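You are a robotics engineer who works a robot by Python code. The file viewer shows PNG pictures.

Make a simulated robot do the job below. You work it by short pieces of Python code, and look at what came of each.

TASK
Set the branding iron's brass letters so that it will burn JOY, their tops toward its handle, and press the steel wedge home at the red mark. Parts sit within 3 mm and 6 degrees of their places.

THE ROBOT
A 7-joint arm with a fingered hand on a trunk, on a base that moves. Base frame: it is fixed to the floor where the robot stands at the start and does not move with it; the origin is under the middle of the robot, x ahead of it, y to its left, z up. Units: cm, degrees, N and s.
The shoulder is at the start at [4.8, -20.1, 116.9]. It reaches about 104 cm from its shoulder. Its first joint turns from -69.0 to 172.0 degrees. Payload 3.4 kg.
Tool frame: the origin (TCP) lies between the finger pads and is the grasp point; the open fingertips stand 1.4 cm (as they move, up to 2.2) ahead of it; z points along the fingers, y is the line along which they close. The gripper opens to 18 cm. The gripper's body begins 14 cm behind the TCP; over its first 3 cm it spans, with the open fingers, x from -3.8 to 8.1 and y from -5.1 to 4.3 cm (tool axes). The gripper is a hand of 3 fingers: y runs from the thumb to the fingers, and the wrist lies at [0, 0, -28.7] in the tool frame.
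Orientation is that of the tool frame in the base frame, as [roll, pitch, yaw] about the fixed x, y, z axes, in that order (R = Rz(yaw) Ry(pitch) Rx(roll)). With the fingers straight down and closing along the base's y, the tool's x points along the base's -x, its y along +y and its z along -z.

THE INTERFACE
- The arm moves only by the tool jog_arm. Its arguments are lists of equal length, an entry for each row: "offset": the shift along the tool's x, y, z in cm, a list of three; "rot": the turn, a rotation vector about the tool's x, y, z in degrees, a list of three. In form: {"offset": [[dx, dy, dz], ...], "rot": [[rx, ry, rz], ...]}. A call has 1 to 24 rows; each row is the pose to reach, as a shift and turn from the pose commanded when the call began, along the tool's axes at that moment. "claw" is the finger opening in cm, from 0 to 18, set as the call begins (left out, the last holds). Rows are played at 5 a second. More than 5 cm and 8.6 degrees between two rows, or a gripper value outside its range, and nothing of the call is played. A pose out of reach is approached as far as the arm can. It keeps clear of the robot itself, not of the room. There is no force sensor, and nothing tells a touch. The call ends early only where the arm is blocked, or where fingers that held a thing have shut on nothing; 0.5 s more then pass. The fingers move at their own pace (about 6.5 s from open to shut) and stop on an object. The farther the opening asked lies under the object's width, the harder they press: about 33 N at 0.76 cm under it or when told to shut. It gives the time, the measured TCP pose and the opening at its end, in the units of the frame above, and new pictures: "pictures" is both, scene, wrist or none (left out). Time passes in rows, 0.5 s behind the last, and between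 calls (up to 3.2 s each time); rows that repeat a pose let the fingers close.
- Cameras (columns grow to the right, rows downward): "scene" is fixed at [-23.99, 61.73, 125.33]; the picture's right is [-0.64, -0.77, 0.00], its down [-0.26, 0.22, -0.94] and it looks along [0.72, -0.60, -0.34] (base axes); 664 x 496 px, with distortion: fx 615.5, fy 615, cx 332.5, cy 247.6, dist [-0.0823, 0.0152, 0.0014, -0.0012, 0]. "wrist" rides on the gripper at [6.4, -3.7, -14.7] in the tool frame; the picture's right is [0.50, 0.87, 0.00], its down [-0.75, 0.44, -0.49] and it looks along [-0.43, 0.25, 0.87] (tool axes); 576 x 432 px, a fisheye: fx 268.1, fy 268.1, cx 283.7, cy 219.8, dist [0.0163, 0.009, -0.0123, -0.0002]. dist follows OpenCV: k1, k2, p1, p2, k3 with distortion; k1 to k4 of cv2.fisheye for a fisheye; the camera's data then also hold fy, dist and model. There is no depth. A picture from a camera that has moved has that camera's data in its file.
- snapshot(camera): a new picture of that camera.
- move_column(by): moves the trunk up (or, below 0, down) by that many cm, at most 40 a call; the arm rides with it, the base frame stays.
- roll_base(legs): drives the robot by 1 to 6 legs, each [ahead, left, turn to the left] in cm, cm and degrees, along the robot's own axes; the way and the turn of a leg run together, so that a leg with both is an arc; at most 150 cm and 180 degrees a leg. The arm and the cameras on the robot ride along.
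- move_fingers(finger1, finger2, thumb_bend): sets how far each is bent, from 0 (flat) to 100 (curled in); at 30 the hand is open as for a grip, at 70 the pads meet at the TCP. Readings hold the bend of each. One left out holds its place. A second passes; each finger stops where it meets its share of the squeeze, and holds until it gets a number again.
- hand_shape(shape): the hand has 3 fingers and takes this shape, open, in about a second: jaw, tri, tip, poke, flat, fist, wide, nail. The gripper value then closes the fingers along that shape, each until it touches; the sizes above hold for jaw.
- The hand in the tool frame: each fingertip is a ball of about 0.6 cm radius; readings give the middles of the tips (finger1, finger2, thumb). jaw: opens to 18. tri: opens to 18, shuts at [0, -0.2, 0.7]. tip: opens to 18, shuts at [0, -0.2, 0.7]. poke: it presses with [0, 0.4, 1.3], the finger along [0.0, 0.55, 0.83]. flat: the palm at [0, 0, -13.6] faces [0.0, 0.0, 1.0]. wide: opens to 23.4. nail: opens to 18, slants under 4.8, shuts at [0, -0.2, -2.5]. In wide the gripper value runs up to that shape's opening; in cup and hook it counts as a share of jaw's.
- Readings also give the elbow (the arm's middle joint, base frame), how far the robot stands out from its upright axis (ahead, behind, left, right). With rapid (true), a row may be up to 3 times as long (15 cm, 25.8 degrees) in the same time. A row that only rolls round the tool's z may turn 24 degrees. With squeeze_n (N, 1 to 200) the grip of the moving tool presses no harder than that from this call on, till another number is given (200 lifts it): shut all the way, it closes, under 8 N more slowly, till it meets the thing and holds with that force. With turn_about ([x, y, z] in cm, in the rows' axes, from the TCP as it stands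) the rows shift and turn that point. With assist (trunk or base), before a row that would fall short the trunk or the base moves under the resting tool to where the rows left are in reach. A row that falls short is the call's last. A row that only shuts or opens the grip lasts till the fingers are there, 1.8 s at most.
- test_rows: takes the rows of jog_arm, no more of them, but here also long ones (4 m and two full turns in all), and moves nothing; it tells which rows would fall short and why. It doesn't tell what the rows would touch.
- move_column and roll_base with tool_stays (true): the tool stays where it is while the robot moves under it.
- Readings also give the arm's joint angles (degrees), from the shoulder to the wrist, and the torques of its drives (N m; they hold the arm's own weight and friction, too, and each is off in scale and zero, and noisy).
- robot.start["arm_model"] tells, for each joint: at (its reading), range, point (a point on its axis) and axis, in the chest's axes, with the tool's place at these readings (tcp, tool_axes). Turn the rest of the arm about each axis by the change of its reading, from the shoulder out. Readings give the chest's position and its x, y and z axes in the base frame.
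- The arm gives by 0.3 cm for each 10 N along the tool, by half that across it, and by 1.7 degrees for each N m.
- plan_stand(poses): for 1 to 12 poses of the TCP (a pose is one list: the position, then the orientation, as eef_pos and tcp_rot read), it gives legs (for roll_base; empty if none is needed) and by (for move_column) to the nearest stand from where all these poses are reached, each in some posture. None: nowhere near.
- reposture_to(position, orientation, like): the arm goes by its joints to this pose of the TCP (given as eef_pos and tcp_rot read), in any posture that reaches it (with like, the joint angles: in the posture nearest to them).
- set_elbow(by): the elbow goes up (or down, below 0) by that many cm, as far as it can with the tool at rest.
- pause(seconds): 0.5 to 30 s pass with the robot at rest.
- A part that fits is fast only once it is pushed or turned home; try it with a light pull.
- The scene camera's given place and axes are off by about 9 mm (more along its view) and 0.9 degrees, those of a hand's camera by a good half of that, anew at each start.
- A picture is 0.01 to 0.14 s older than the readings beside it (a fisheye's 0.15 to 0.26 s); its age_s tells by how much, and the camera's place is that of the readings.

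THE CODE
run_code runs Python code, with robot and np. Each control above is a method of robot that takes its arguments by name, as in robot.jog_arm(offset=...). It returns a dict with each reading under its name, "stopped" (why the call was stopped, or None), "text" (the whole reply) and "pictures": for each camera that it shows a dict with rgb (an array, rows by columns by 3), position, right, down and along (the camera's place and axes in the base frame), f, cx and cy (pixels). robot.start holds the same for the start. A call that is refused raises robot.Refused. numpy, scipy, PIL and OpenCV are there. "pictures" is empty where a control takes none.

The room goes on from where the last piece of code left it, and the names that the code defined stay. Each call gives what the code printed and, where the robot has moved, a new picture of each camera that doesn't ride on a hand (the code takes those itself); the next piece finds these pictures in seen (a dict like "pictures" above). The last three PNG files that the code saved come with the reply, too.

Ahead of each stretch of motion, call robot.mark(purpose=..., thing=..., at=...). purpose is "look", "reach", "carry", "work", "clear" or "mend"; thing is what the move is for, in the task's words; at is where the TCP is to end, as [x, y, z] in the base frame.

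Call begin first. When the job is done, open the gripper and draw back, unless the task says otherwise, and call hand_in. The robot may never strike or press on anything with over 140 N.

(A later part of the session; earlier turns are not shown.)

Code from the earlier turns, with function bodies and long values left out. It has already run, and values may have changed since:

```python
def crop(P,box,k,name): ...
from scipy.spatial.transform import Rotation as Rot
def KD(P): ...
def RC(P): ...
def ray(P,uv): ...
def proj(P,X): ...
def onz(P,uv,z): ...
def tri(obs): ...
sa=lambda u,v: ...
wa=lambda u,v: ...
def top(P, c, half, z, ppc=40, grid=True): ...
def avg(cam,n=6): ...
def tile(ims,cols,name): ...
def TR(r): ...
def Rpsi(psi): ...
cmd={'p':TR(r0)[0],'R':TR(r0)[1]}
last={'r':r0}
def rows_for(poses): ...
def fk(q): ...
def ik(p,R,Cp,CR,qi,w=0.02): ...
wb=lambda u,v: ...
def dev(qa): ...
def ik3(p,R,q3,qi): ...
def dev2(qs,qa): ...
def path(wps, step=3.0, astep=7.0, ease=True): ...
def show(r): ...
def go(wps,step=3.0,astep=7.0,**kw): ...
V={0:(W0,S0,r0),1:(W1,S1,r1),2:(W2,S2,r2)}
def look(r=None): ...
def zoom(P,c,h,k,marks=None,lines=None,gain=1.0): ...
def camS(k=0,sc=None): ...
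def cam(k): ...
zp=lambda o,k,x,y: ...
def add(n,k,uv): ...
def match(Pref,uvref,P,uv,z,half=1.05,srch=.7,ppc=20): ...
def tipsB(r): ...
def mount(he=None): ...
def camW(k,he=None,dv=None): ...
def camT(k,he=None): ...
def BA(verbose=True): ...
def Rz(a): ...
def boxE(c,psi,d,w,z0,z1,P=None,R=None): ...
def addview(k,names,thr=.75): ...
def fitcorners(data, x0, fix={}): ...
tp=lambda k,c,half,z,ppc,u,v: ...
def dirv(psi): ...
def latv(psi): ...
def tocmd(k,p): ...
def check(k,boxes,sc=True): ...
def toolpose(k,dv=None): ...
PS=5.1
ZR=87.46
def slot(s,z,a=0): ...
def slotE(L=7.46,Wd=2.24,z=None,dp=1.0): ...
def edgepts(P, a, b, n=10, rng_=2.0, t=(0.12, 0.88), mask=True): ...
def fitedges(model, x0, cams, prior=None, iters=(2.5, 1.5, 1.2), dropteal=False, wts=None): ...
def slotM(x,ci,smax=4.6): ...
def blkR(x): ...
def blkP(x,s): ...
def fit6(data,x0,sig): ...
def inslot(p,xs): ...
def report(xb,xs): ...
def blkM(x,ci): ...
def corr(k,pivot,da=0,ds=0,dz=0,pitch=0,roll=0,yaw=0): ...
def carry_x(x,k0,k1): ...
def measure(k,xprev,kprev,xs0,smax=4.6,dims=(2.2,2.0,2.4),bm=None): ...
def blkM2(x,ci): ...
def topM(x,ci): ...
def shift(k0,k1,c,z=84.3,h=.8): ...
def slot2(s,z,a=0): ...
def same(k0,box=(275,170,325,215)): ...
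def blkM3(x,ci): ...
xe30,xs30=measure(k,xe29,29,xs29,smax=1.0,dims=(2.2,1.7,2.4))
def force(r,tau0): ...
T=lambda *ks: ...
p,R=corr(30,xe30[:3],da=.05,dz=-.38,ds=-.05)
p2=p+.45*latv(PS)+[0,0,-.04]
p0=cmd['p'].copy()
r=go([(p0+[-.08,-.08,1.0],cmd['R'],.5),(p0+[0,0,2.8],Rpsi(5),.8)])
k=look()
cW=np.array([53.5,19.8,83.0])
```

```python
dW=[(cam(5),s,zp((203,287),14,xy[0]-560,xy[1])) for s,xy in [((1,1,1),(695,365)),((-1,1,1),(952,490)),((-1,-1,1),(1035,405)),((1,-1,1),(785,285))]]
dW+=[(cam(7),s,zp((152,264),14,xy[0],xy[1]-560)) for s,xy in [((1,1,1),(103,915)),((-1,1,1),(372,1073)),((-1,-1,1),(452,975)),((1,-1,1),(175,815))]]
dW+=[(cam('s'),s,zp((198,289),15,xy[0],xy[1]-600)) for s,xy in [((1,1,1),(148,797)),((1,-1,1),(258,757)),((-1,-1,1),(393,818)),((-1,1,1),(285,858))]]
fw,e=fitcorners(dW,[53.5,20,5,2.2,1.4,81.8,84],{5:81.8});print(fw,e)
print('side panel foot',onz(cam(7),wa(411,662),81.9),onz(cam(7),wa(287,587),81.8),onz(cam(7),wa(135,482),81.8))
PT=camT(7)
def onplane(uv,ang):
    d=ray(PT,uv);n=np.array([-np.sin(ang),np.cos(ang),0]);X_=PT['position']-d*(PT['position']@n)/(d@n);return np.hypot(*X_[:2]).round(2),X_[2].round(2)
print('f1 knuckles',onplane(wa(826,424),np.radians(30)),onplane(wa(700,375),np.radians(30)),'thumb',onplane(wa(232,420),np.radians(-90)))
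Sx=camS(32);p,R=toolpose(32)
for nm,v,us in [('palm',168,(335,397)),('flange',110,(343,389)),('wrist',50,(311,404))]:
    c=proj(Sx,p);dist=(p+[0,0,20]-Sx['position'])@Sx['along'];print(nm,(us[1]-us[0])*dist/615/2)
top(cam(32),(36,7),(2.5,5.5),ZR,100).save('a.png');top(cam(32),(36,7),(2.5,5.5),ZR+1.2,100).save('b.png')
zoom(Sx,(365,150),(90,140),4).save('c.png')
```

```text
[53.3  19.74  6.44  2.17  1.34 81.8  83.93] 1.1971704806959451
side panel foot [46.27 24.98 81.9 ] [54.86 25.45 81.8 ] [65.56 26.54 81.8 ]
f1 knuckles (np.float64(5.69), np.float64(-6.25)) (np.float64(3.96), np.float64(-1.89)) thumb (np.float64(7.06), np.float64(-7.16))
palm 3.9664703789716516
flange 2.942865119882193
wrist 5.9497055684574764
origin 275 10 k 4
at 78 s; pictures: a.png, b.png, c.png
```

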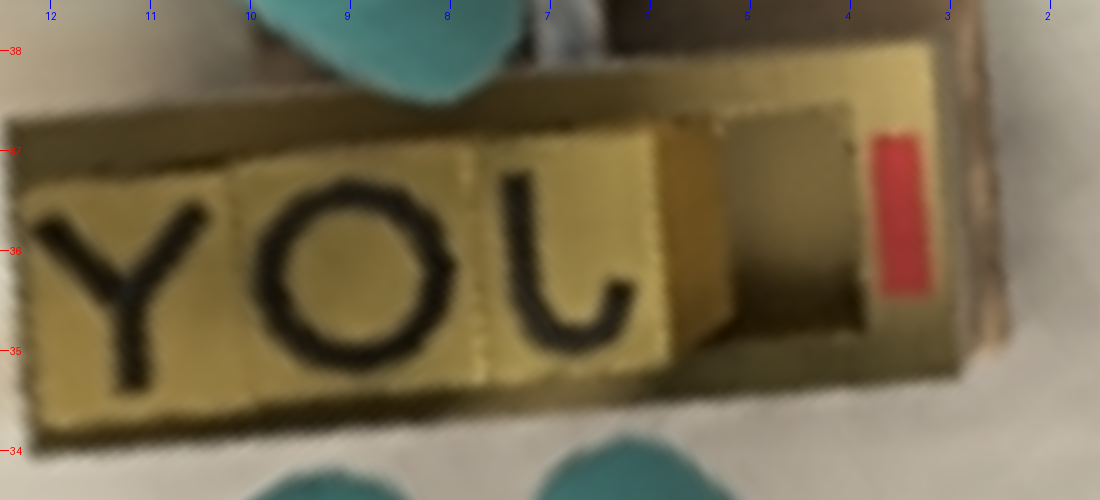

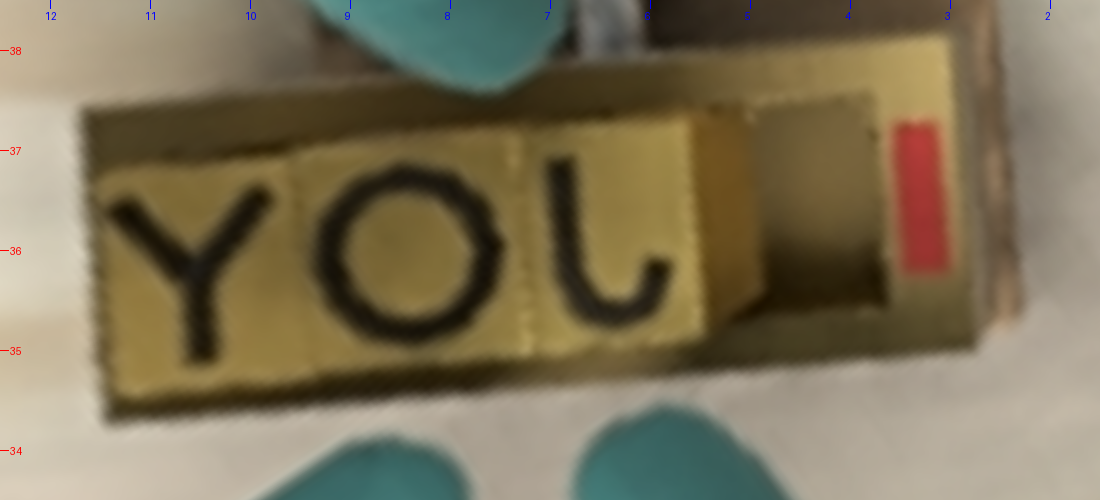

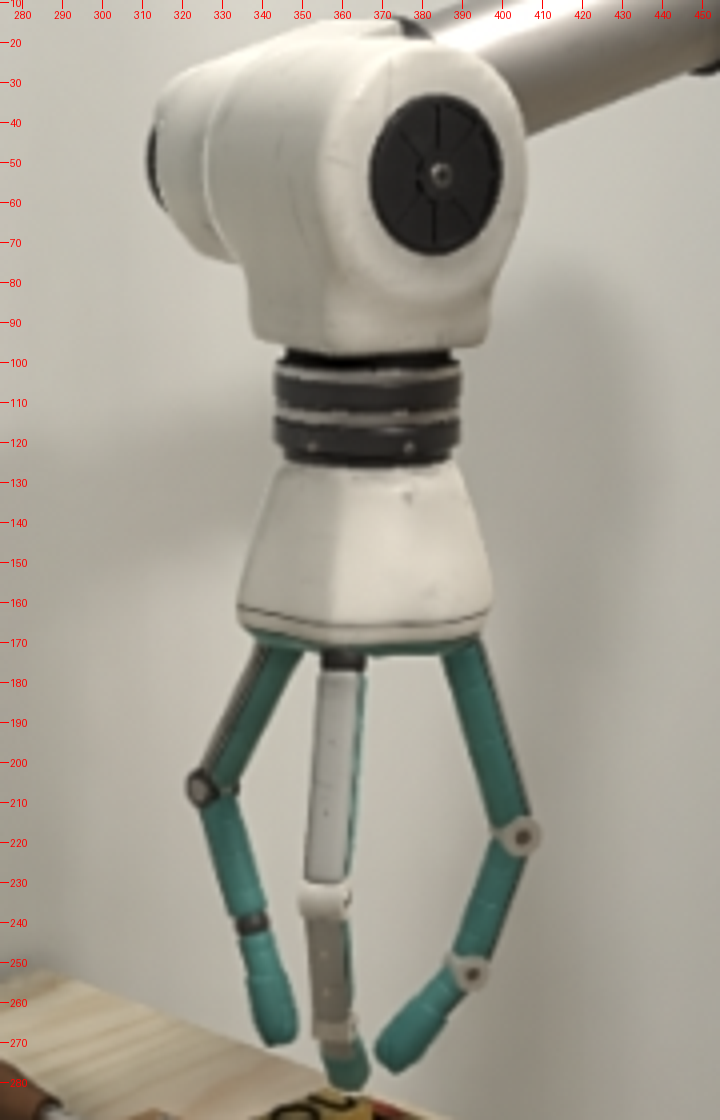

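```python
def Rtilt(psi,t): return Rot.from_rotvec(dirv(psi)*t,degrees=True).as_matrix()@Rpsi(psi)
print('hand back axis',-Rtilt(6.4,6)[:,2])
gW=np.array([53.3,19.75,84.23])-1.08*dirv(6.4)
robot.mark(purpose='reach',thing='steel wedge',at=gW.tolist())
r=go([(np.array([37,7.5,92.2]),Rtilt(5,1),1.3),(np.array([50,15.5,90]),Rtilt(6.4,6),2.4),(gW+[0,-.7,3.6],Rtilt(6.4,6),1.3),(gW+[0,-.25,2.6],Rtilt(6.4,6),.5)],squeeze_n=12)
r=robot.pause(seconds=.5);last['r']=r
k=look();check(k,[(fw[:2],fw[2],2.17,1.4,81.8,83.95)],False)
crop(V[k][0],(0,0,576,432),2,'b.png');zoom(cam(k),(275,180),(30,30),16,gain=1.0).save('c.png')
```

```text
hand back axis [ 0.01 -0.1   0.99]
t 81.9 pos [52.09, 19.42, 86.82] rot [180.0, 6.1, -83.7] w 2.84 bend [67.0, 67.0, 57.0] 
 tips [[1.07, 0.68, 0.7], [-1.18, 0.64, 0.68], [0.01, -3.63, 0.77]] 
 q [107.4, 12.7, -111.1, 78.1, -70.8, 70.0, 53.7] tau [25.52, 2.28, 8.82, -2.56, 0.55, -0.35, -0.01] stopped None
 cmd [52.23 19.38 86.83]
view 33
tool [52.12 19.4  86.82] [179.99   6.02 -83.62]
origin 210 140 k 8
origin 245 150 k 16
at 82 s; pictures: scene, a.png, b.png, c.png
```

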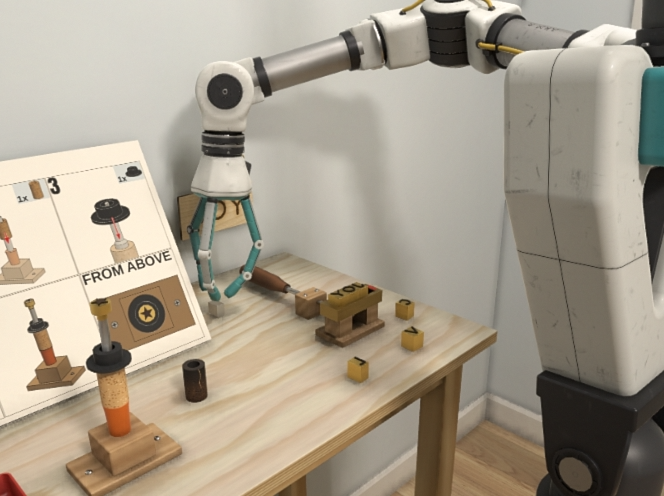

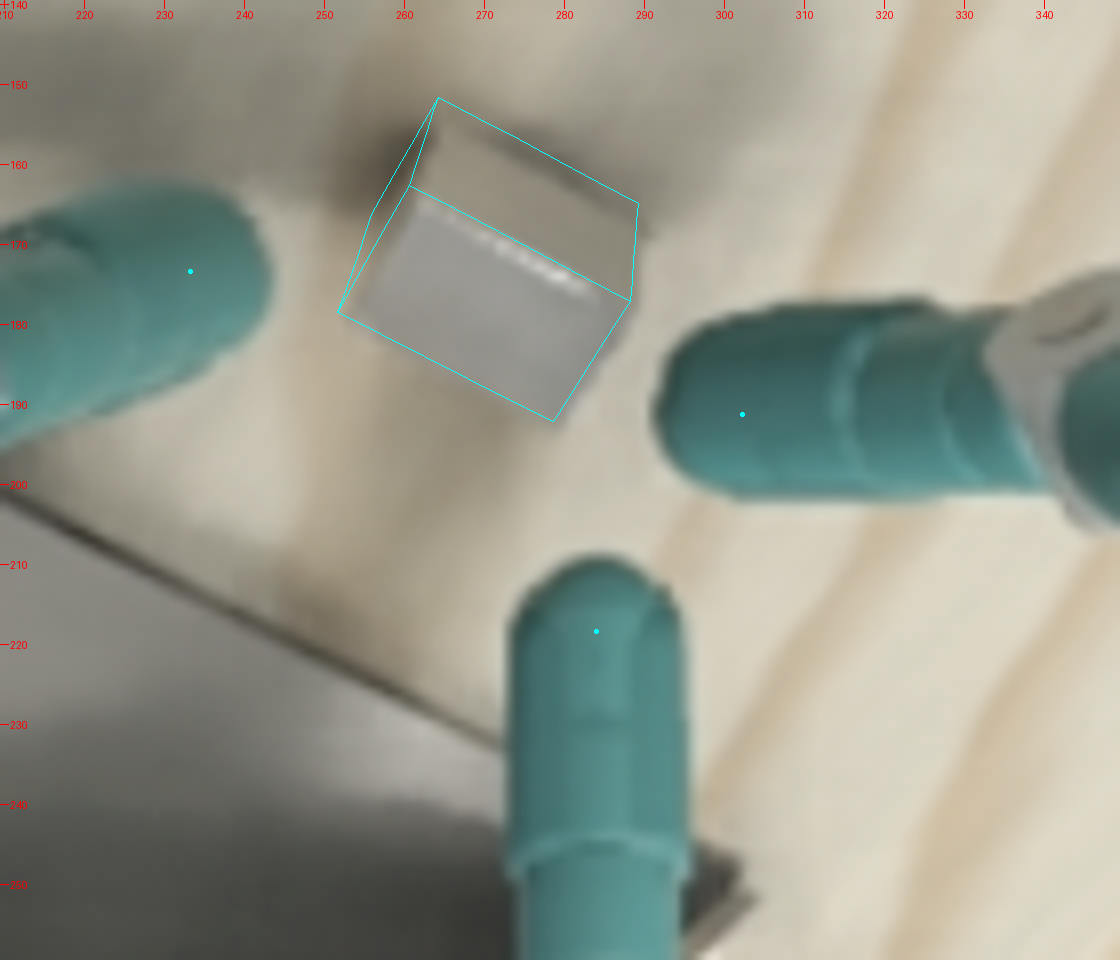

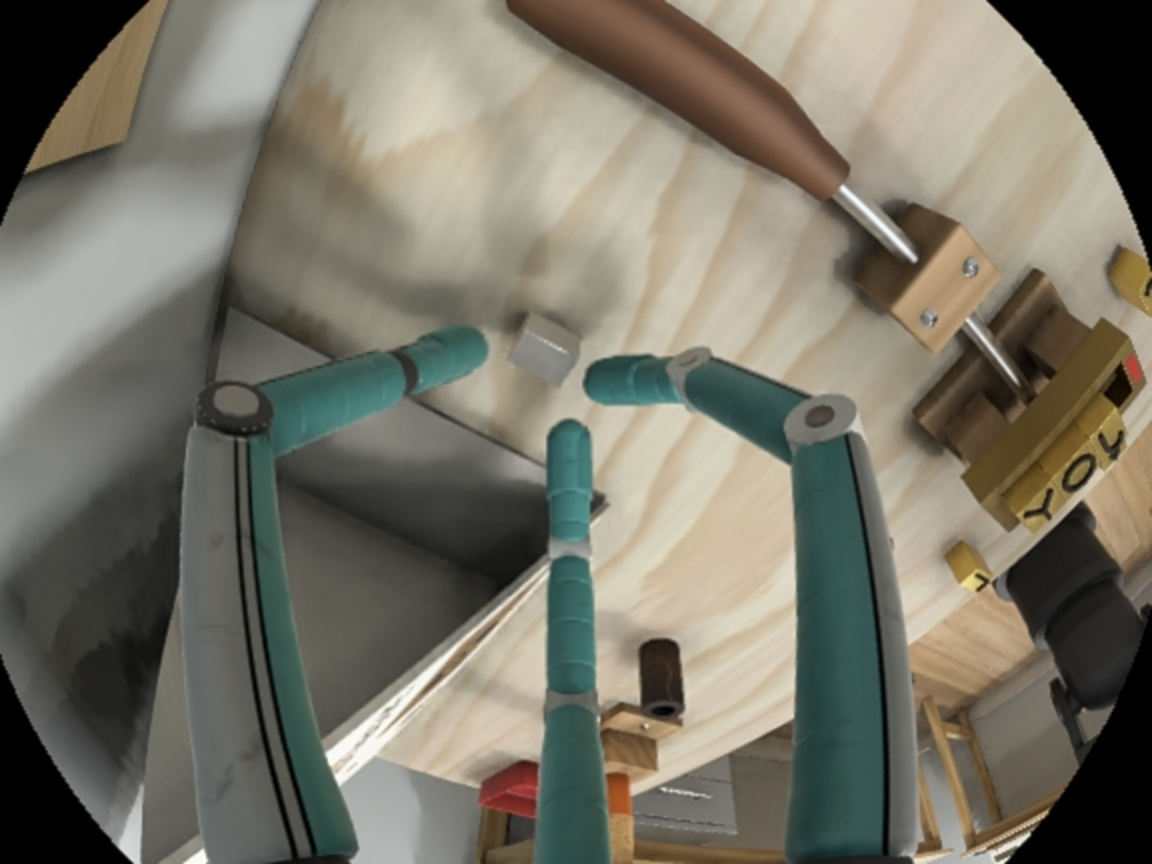

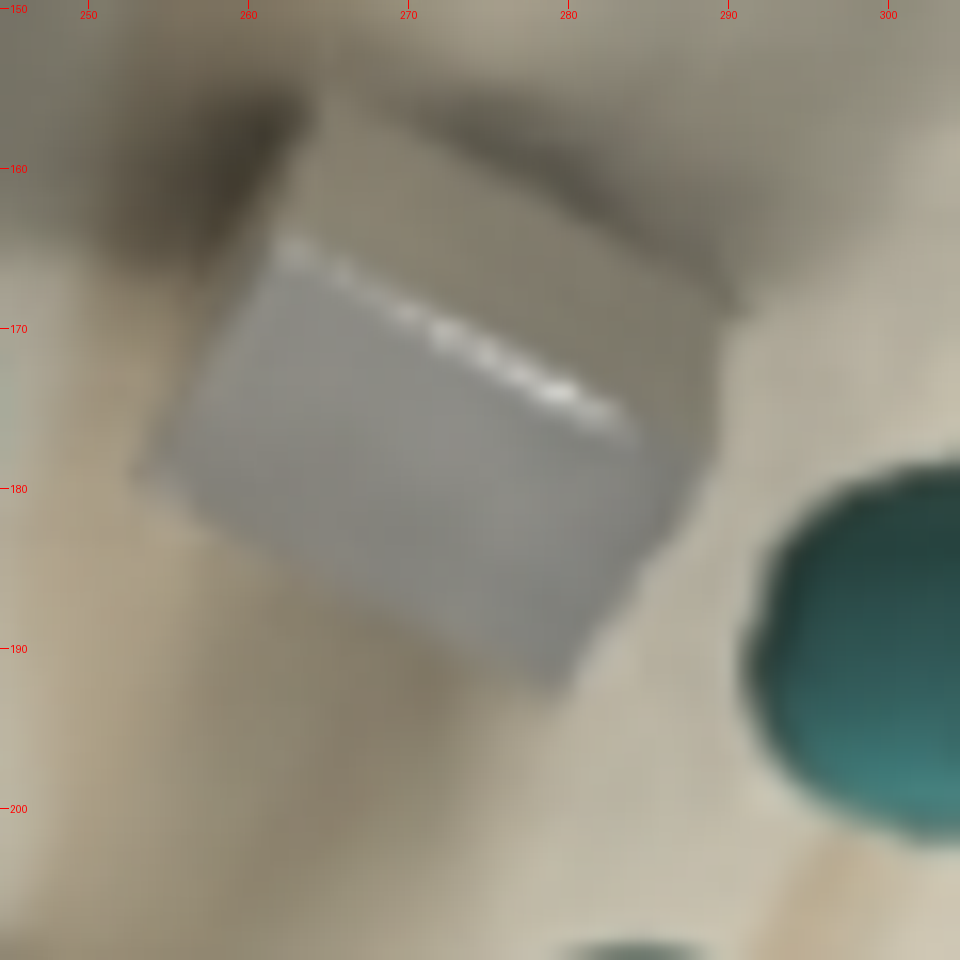

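```python
d33=[(cam(33),s,zp((245,150),16,*xy)) for s,xy in [((1,1,1),(128,485)),((-1,1,1),(558,712)),((-1,-1,1),(722,455)),((1,-1,1),(272,228))]]
print(fitcorners(dW+d33,[53.5,20,5,2.2,1.4,81.8,84],{5:81.8}))
fw2,e=fitcorners(d33,[53.5,20,5,2.2,1.4,81.8,84],{5:81.8,6:84.0});print(fw2,e)
psw=(fw2[2]+6.4)/2;RW=Rtilt(psw,6)
gW=tocmd(33,np.r_[fw2[:2],84.25]-1.08*dirv(psw)-.084*latv(psw));gW[2]=84.25;print(gW)
r=go([(gW+[0,-.1,1.6],RW,.5),(gW+[0,0,.25],RW,.5),(gW,RW,.2)])
k=look()
if shift(33,k,fw2[:2],z=84.0,h=1.1):
    r=robot.move_fingers(finger1=70,finger2=70,thumb_bend=63.7);last['r']=r;show(r)
    k=look()
check(k,[(fw2[:2],fw2[2],fw2[3],fw2[4],81.8,84.0)])
```

```text
(array([53.24, 19.78,  6.54,  2.18,  1.41, 81.8 , 83.92]), np.float64(1.0792863689012506))
[53.21 19.76  6.52  2.19  1.45 81.8  84.  ] 0.25342298792315887
[52.25 19.54 84.25]
t 84.4 pos [52.24, 19.63, 84.2] rot [180.0, 6.0, -83.6] w 2.93 bend [67.0, 67.0, 57.0] 
 tips [[1.09, 0.62, 0.69], [-1.18, 0.64, 0.68], [0.01, -3.63, 0.77]] 
 q [105.3, 12.1, -112.1, 77.5, -72.3, 68.1, 53.8] tau [25.29, 1.38, 8.62, -2.76, 0.56, -0.36, 0.01] stopped None
 cmd [52.25 19.54 84.25]
view 34
shift [-0.65 -0.07] 0.4587997
tool [52.22 19.61 84.21] [-179.96    6.    -83.58]
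origin 210 140 k 8
origin 172 276 k 11
at 84 s; pictures: scene, a.png, b.png
```

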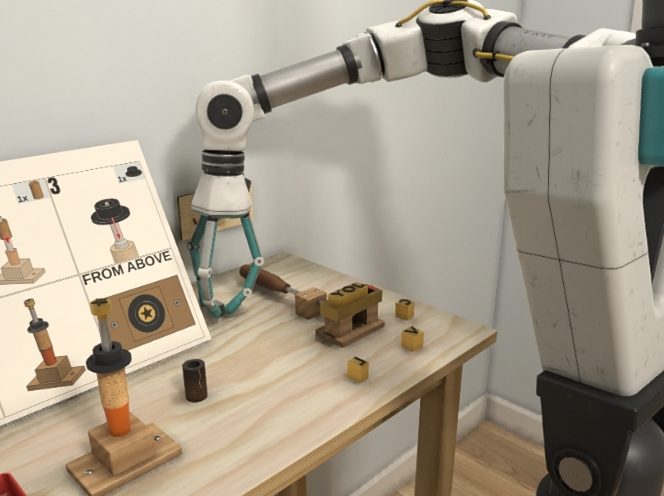

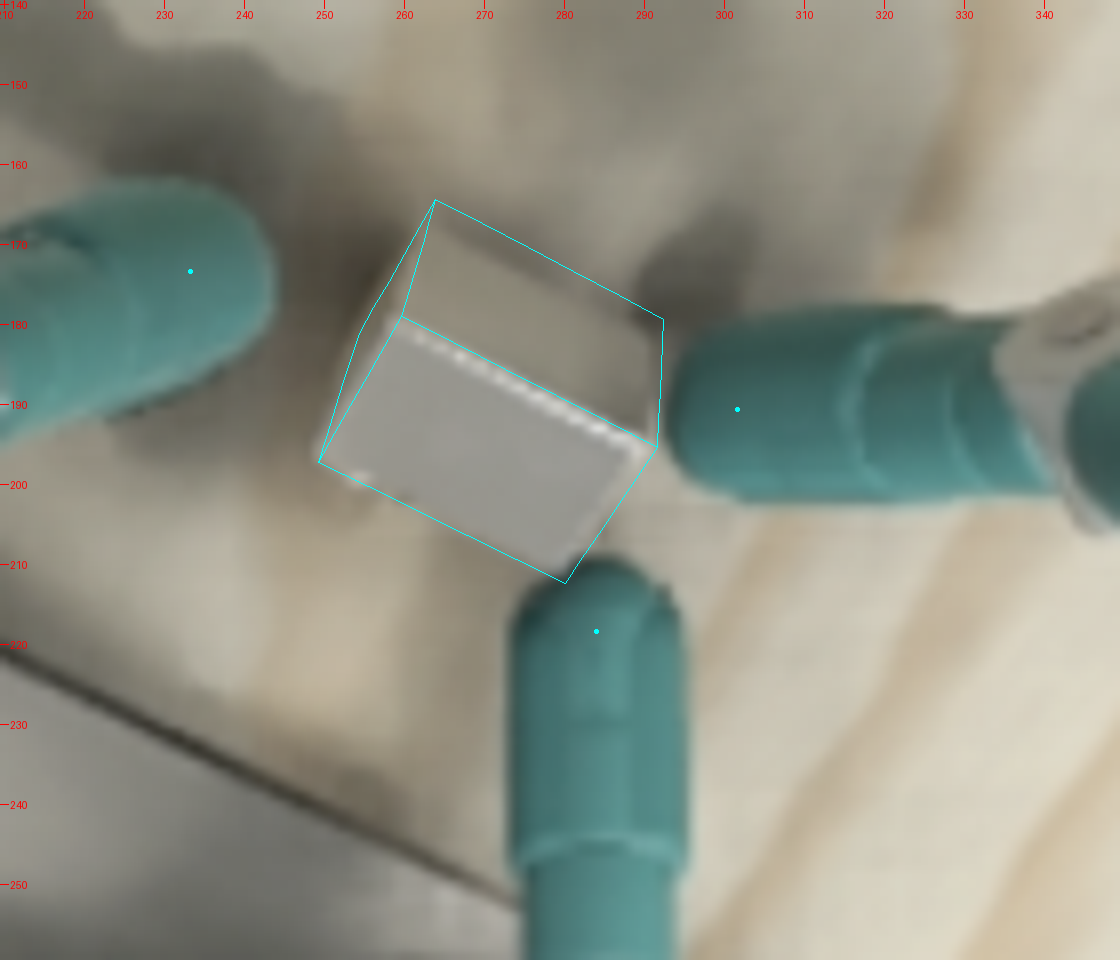

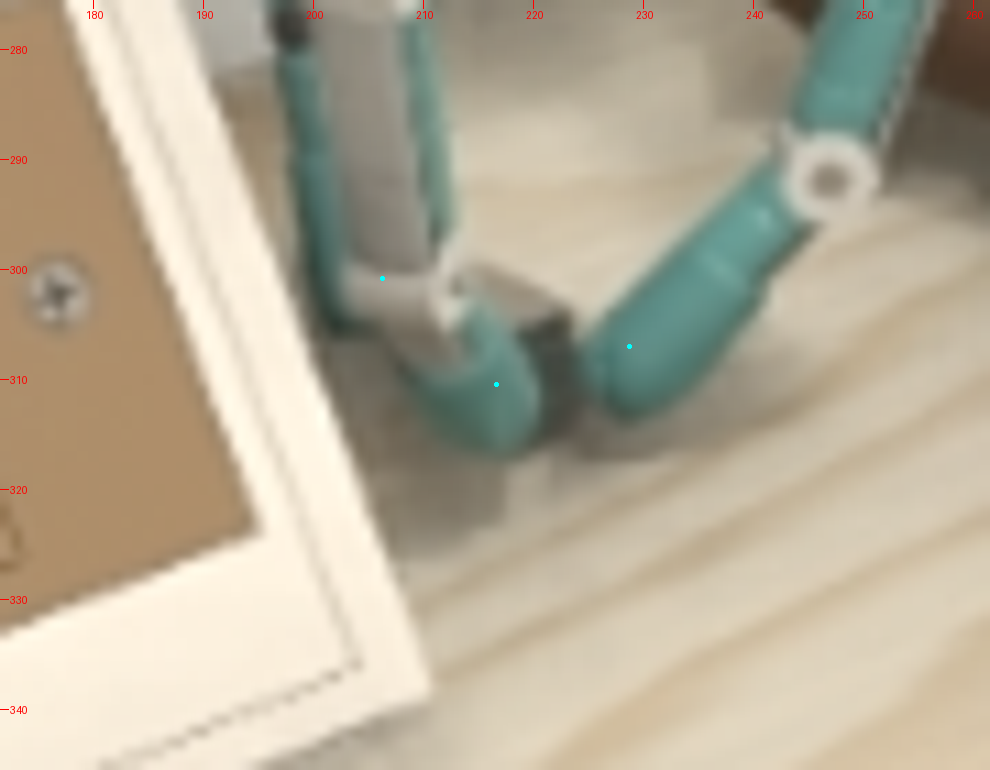

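```python
r=robot.move_fingers(finger1=70,finger2=70,thumb_bend=63.5);last['r']=r;show(r)
kg=look()
tW=slot2(6.75,89.0)-1.15*dirv(PS)
robot.mark(purpose='carry',thing='steel wedge',at=tW.tolist())
if r['fingertips'][2][1]<-2.4:
    r=go([(gW+[0,-.05,.8],RW,.4),(gW+[0,-.4,2.4],RW,.8)])
k=look()
tile([zoom(cam(kk),(275,190),(35,35),9) for kk in (kg,k)],2,'a.png');zoom(camS(k),(217,295),(35,30),12).save('b.png')
```

```text
t 85.5 pos [52.24, 19.63, 84.24] rot [-179.9, 6.0, -83.6] w 1.56 bend [69.0, 69.0, 62.0] 
 tips [[0.6, 0.48, 0.81], [-0.63, 0.49, 0.83], [0.02, -2.53, 0.84]] 
 q [105.3, 12.1, -112.0, 77.5, -72.3, 68.1, 53.7] tau [25.16, 1.85, 8.24, -2.47, 0.54, -0.24, 0.04] stopped None
view 35
t 87.2 pos [52.23, 19.19, 86.5] rot [-180.0, 5.9, -83.6] w 1.55 bend [69.0, 70.0, 62.0] 
 tips [[0.6, 0.38, 0.82], [-0.59, 0.39, 0.85], [0.01, -2.57, 0.8]] 
 q [107.1, 13.0, -110.9, 78.1, -71.2, 70.0, 53.5] tau [26.35, 1.13, 9.36, -2.37, 0.74, -0.22, 0.06] stopped None
 cmd [52.25 19.14 86.65]
view 36
origin 240 155 k 9
origin 240 155 k 9
origin 182 265 k 12
at 87 s; pictures: scene, a.png, b.png
```

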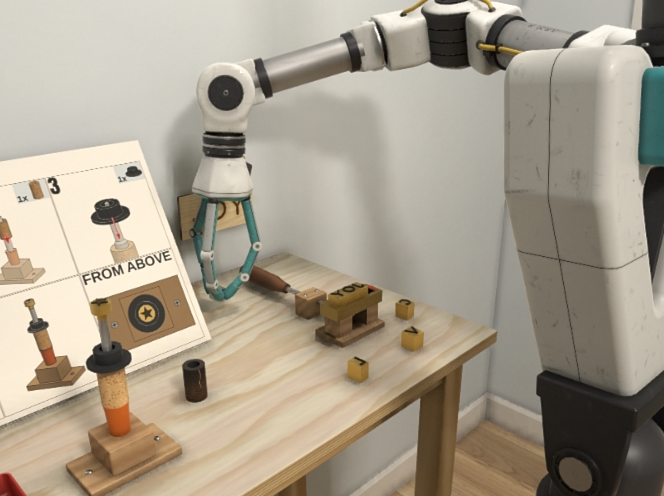

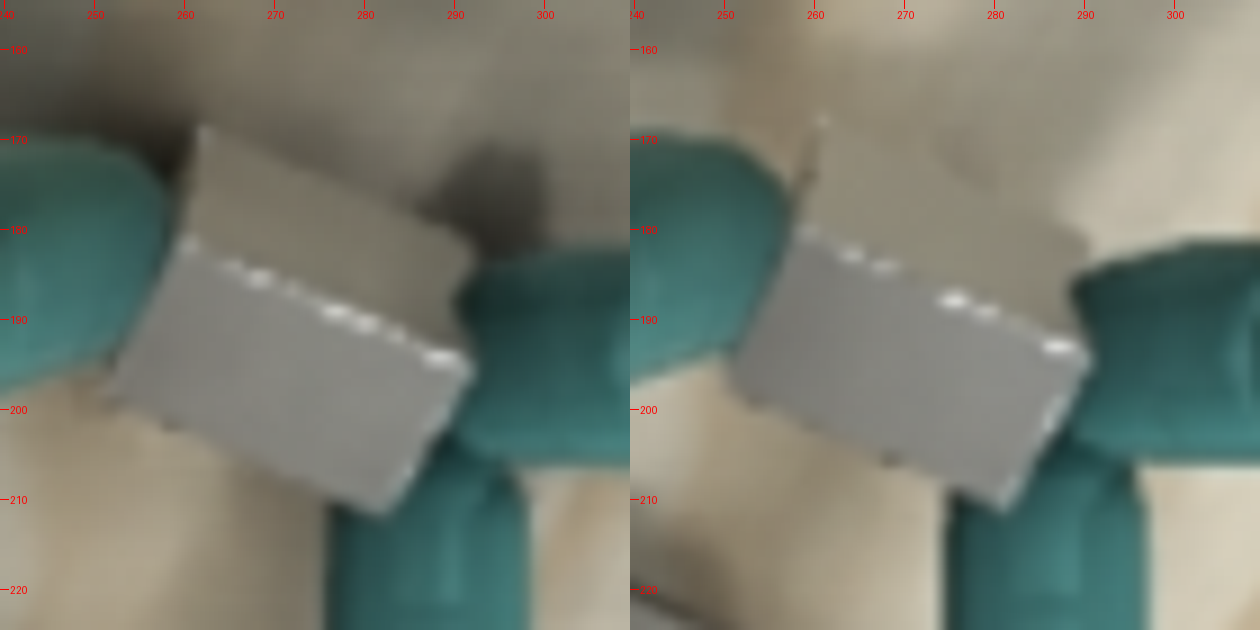

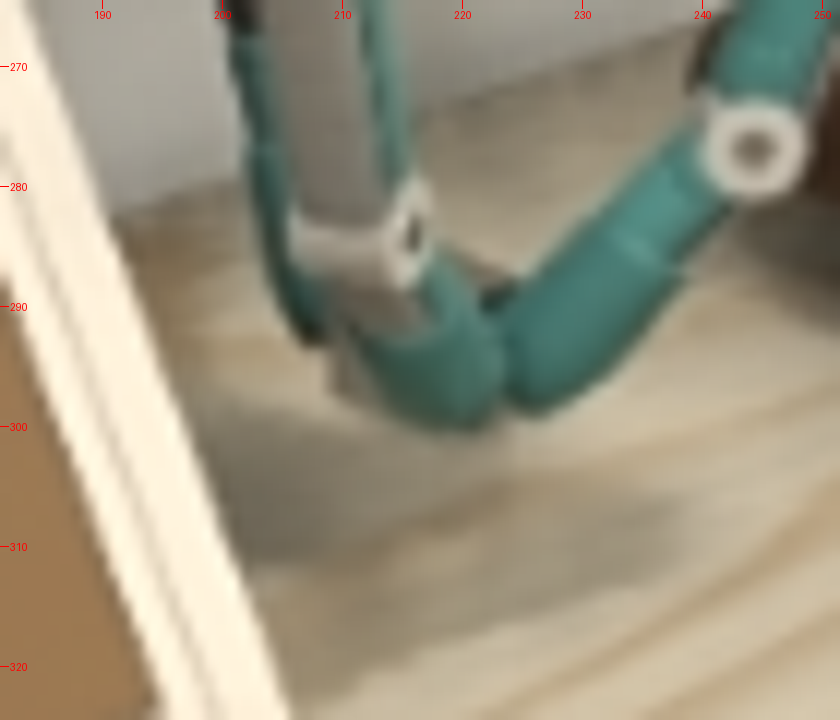

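```python
RW=Rtilt(5,6)
tW=slot(6.62,89.0,-.14)-1.15*dirv(PS)-.08*latv(PS)
r=go([(np.array([51,16.5,89.5]),cmd['R'],1.5),(tW+[3,2,3.4],RW,2.5),(tW+[.3,.1,3.1],RW,1.2),(tW+[0,0,2.5],RW,.35),(tW+[0,0,2.4],RW,.1)])
r=robot.pause(seconds=.5);last['r']=r
k=look()
zoom(cam(k),(275,185),(40,40),13,gain=1.3).save('a.png');zoom(camS(k),(360,280),(45,35),11,gain=1.4).save('b.png')
```

```text
t 91.0 pos [35.14, 4.46, 91.31] rot [-180.0, 6.0, -85.1] w 1.55 bend [69.0, 70.0, 62.0] 
 tips [[0.6, 0.38, 0.82], [-0.59, 0.39, 0.85], [0.01, -2.57, 0.8]] 
 q [119.4, 40.2, -113.0, 121.4, -75.9, 69.4, 70.4] tau [19.36, -1.31, 7.91, -2.09, 0.57, -0.39, 0.05] stopped None
 cmd [35.09  4.53 91.4 ]
view 37
origin 235 145 k 13
origin 315 245 k 11
at 91 s; pictures: scene, a.png, b.png
```

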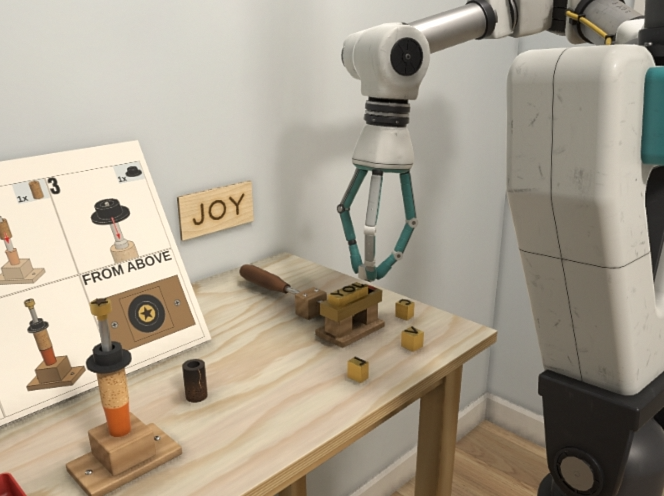

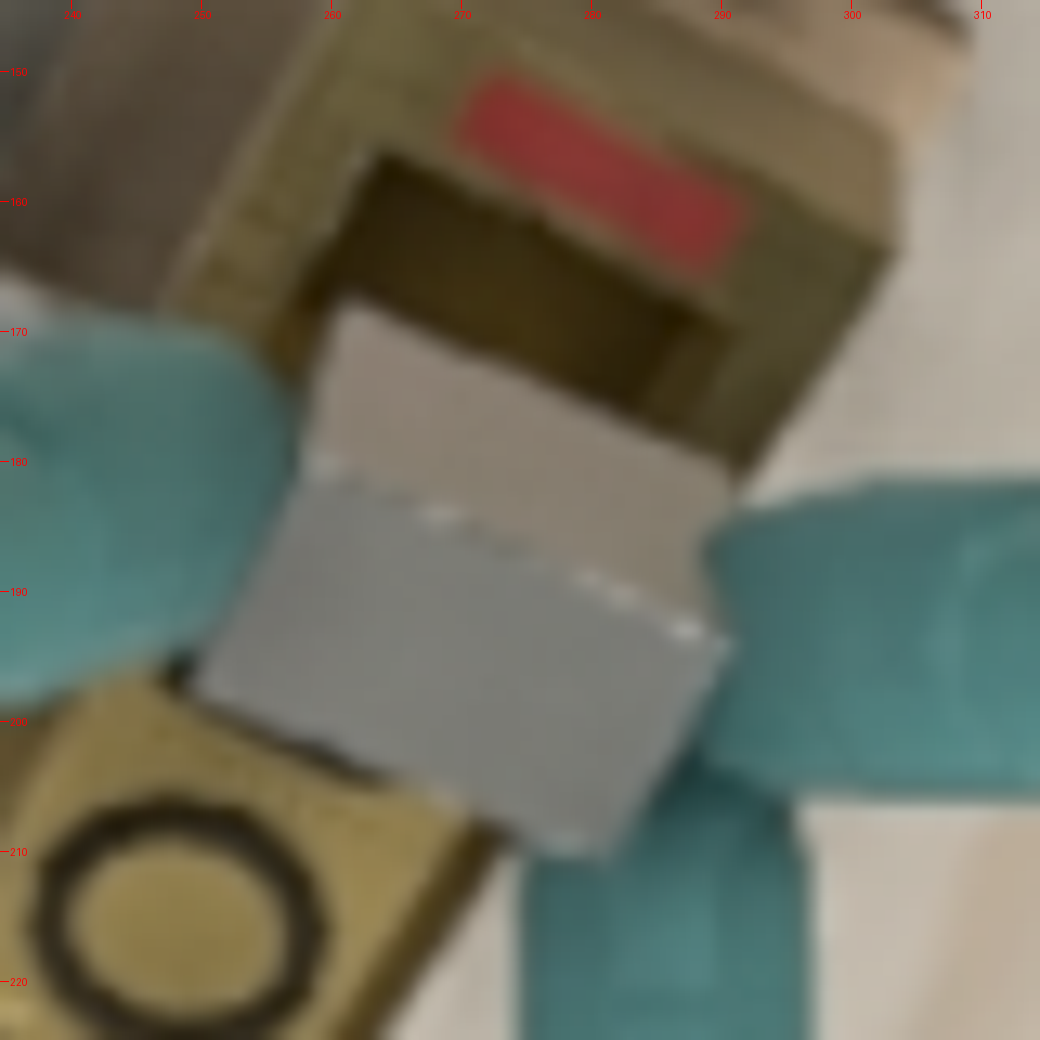

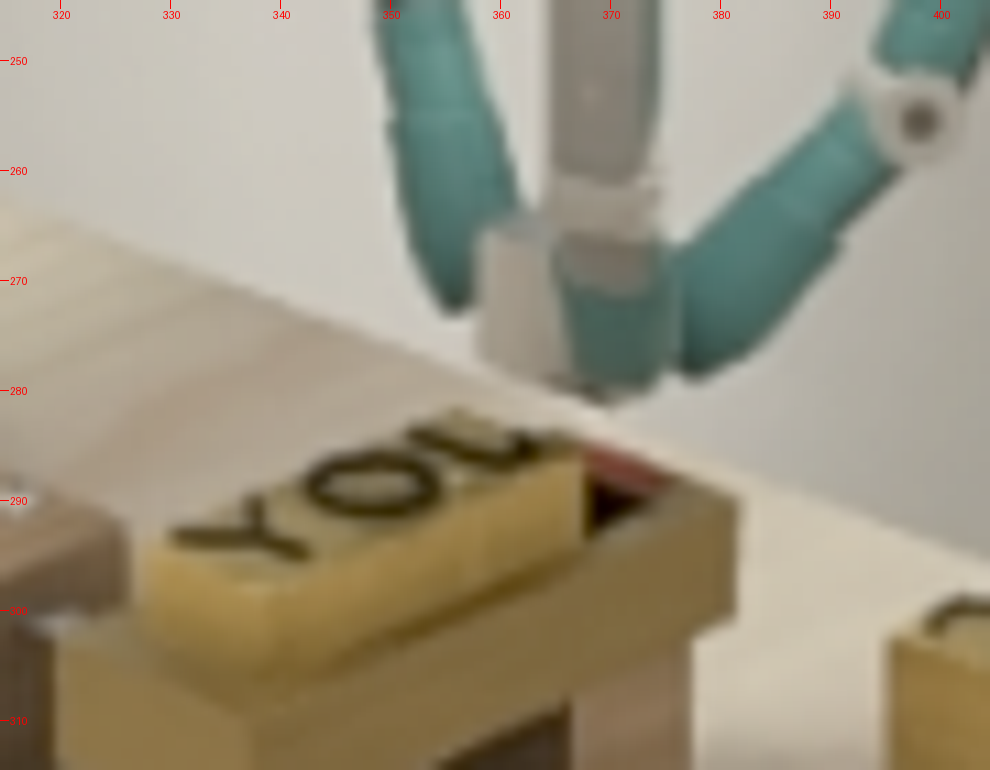

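```python
def wM(x,ci):
    p=lambda *s:blkP(x,s)
    return [(p(1,1,1),p(1,-1,1),(.2,.8)),(p(-1,-1,1),p(-1,1,1),(.2,.8)),(p(-1,1,1),p(1,1,1)),(p(1,-1,0),p(-1,-1,0)),(p(1,-1,0),p(1,-1,1),(.2,.8))]
d34=[(cam(34),s,zp((210,140),8,*xy)) for s,xy in [((1,1,1),(314,462)),((-1,1,1),(560,584)),((-1,-1,1),(654,452)),((1,-1,1),(392,318)),((1,-1,0),(421,218)),((-1,-1,0),(657,341))]]
print(fitcorners(d34,[53.2,19.8,6,2.2,1.4,82.2,84],{6:84.0}))
d33b=d33+[(cam(33),s,zp((245,150),16,*xy)) for s,xy in [((1,-1,0),(325,88)),((-1,-1,0),(738,300))]]
print(fitcorners(d33b,[53.2,19.8,6,2.2,1.4,82.2,84],{6:84.0}))
P=cam(37)
dd=[(P,s,zp((235,145),13,*xy)) for s,xy in [((1,1,1),(183,688)),((1,-1,1),(303,452)),((-1,-1,1),(740,636)),((-1,1,1),(608,874)),((1,-1,0),(341,290)),((-1,-1,0),(745,468))]]
x0=[36.3,4.6,89.28,5,0,0,2.18,1.43,1.78]
xb,sd,e=fit6(dd,x0,[1,1,.06,8,8,5,.03,.04,.04]);print(xb,sd,e)
xe37,xs37=measure(37,xb,37,xs30,smax=.9,dims=(2.18,1.43,1.78),bm=wM);report(xb,xs37)
for nm,xy in [('iFR',(375,143)),('iNR',(738,320))]: print(nm,inslot(onz(P,zp((235,145),13,*xy),ZR),xs37))
```

```text
(array([53.24, 19.8 ,  6.57,  2.22,  1.42, 82.15, 84.  ]), np.float64(0.3021332349829322))
(array([53.2 , 19.76,  6.52,  2.18,  1.46, 82.33, 84.  ]), np.float64(0.2951380862409678))
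[36.2   4.58 89.31  8.52 -0.87  0.42  2.23  1.44  1.79] [0.02 0.03 0.06 0.57 0.72 0.93 0.02 0.02 0.04] 1.592743825674233
slot [-0.04 -0.    5.31 87.46  2.2   3.47  0.88]
block [36.22  4.62 89.32  7.59 -2.56  1.24  2.19  1.41  1.79]
bottom corners (across, along from Y end, over rim): [[0.95, 5.98, 1.93], [-1.24, 6.06, 1.83], [1.01, 7.38, 1.9], [-1.18, 7.47, 1.8]] centre [-0.11  6.72  1.86] dyaw 2.29
origin 230 105 k 9
origin 305 255 k 11
bottom corners (across, along from Y end, over rim): [[0.93, 5.97, 1.87], [-1.3, 6.09, 1.84], [1.01, 7.41, 1.86], [-1.21, 7.53, 1.83]] centre [-0.14  6.75  1.85] dyaw 3.22
iFR [ 1.1   7.44 -0.  ]
iNR [-1.15  7.5  -0.  ]
at 91 s; pictures: a.png, b.png
```

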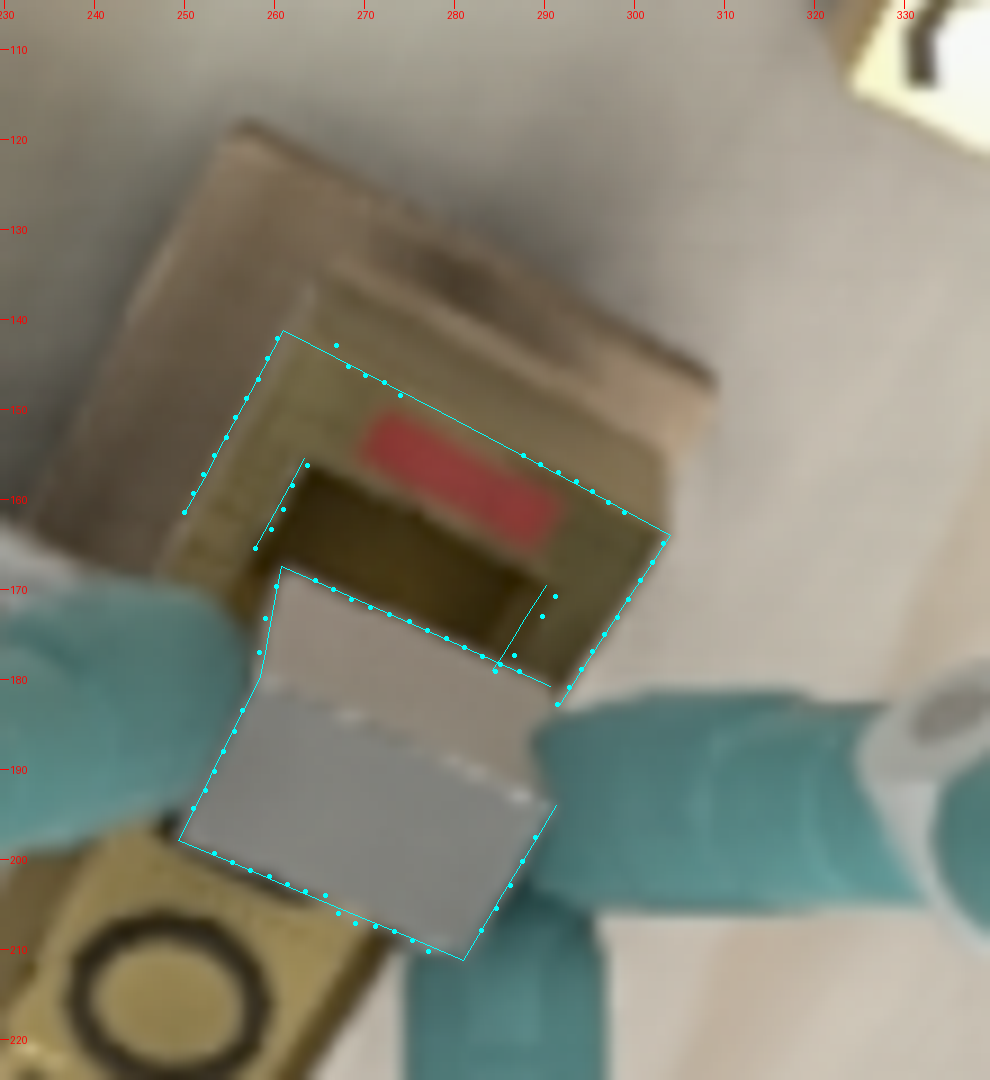

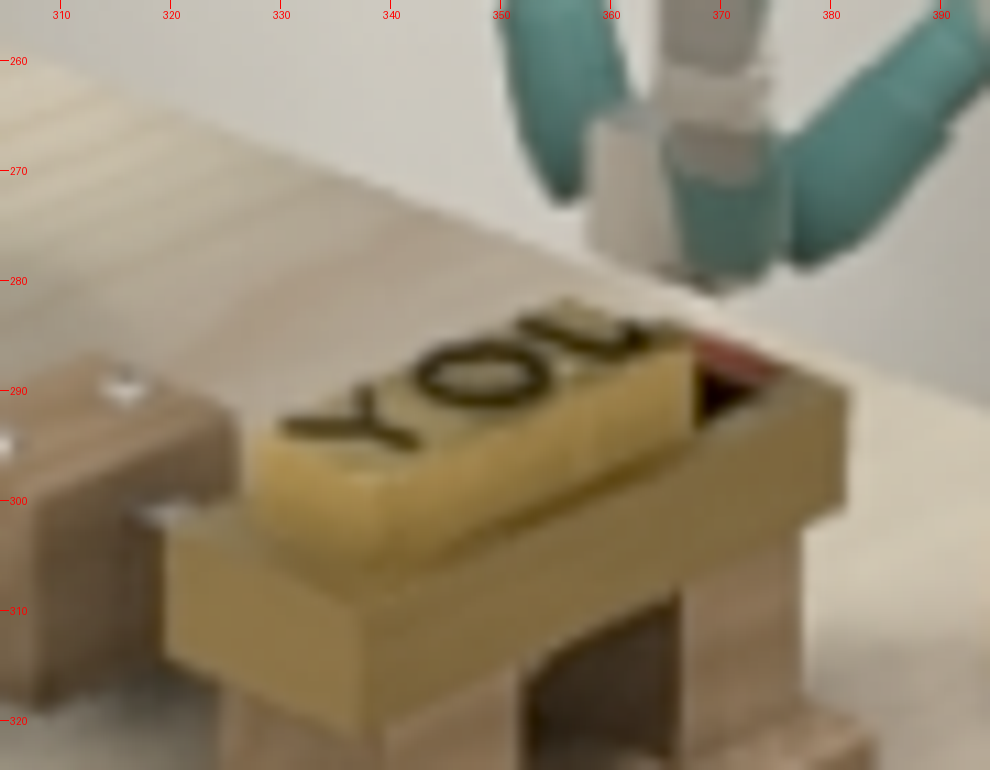

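```python
p,R=corr(37,xe37[:3],da=.06,ds=-.04,dz=-.4,pitch=1.2,roll=-.5,yaw=-2.8)
r=go([(p,R,.2),(p+[0,0,-1.1],R,.22)],astep=1.1);r=robot.pause(seconds=.5);last['r']=r
k=look();xe38,xs38=measure(k,xe37,37,xs37,smax=.5,dims=(2.2,1.43,1.78),bm=wM);print(force(r,T(37)))
```

```text
t 93.4 pos [35.1, 4.44, 89.95] rot [178.8, 5.6, -87.8] w 1.55 bend [69.0, 70.0, 62.0] 
 tips [[0.6, 0.38, 0.82], [-0.59, 0.39, 0.85], [0.01, -2.57, 0.8]] 
 q [117.9, 39.3, -113.9, 120.5, -76.7, 68.8, 72.9] tau [18.93, -0.34, 7.94, -2.11, 0.57, -0.38, 0.01] stopped None
 cmd [35.18  4.65 89.92]
view 38
slot [-0.15  0.01  4.87 87.46  2.25  3.47  0.88]
block [36.15  4.56 87.91  5.49 -1.32  0.79  2.2   1.43  1.79]
bottom corners (across, along from Y end, over rim): [[1.01, 6.03, 0.49], [-1.19, 6.06, 0.44], [1.03, 7.46, 0.47], [-1.18, 7.48, 0.42]] centre [-0.08  6.76  0.45] dyaw 0.62
origin 230 105 k 9
origin 305 255 k 11
[ 0.1   0.13 -0.38]
at 94 s; pictures: scene, a.png, b.png
```

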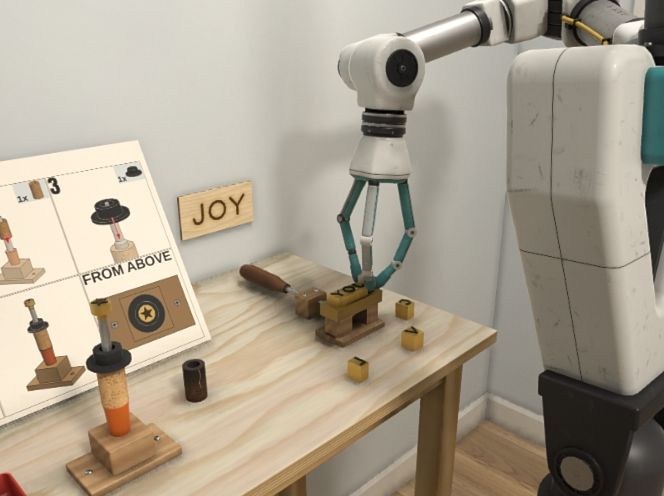

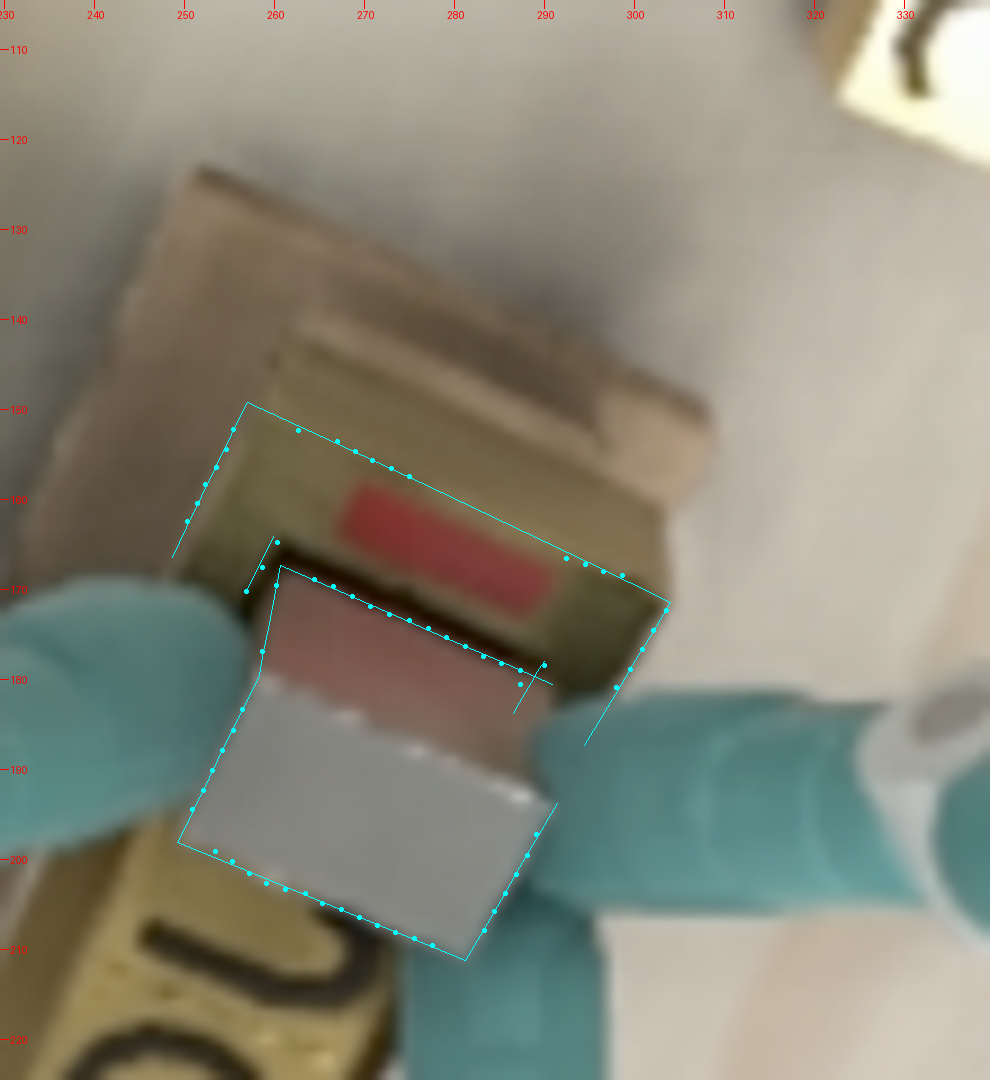

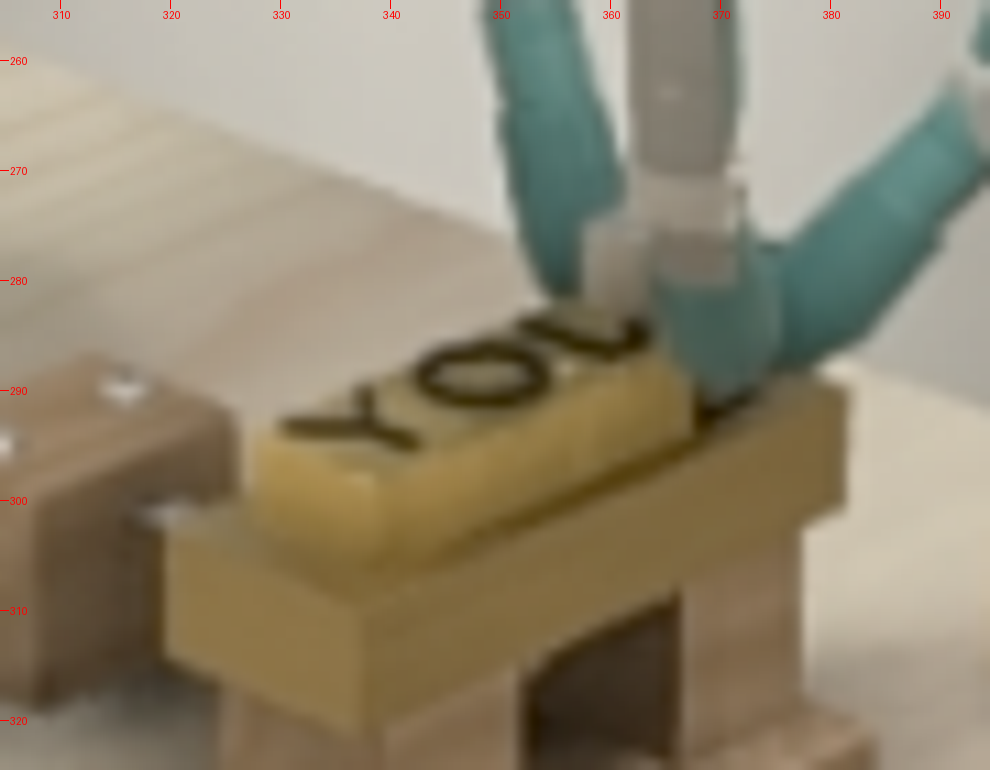

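```python
p,R=corr(38,xe38[:3],da=.04,ds=-.07,dz=-.2)
r=go([(p,R,.12),(p+[0,0,-.62],R,.13)])
k=look();xe39,xs39=measure(k,xe38,38,xs38,smax=.3,dims=(2.2,1.43,1.78),bm=wM);print(force(r,T(37,38)))
zoom(cam(k),(275,185),(40,40),13,gain=1.3).save('a.png')
```

```text
t 95.7 pos [35.21, 4.61, 89.2] rot [178.9, 5.7, -87.9] w 1.54 bend [69.0, 70.0, 62.0] 
 tips [[0.6, 0.38, 0.82], [-0.59, 0.39, 0.85], [0.01, -2.57, 0.8]] 
 q [117.2, 39.1, -114.2, 120.3, -77.6, 68.2, 73.1] tau [18.68, -0.29, 7.51, -2.68, -0.02, -0.45, 0.07] stopped None
 cmd [35.22  4.72 89.1 ]
view 39
slot [-0.19 -0.02  5.   87.46  2.2   3.36  0.88]
block [36.16  4.68 87.18  6.12  0.57 -0.84  2.19  1.44  1.79]
bottom corners (across, along from Y end, over rim): [[1.06, 5.93, -0.3], [-1.13, 5.97, -0.28], [1.09, 7.36, -0.28], [-1.11, 7.41, -0.26]] centre [-0.02  6.67 -0.28] dyaw 1.13
origin 230 105 k 9
origin 305 255 k 11
[-1.74 -0.31  3.23]
origin 235 145 k 13
at 96 s; pictures: scene, b.png, a.png
```

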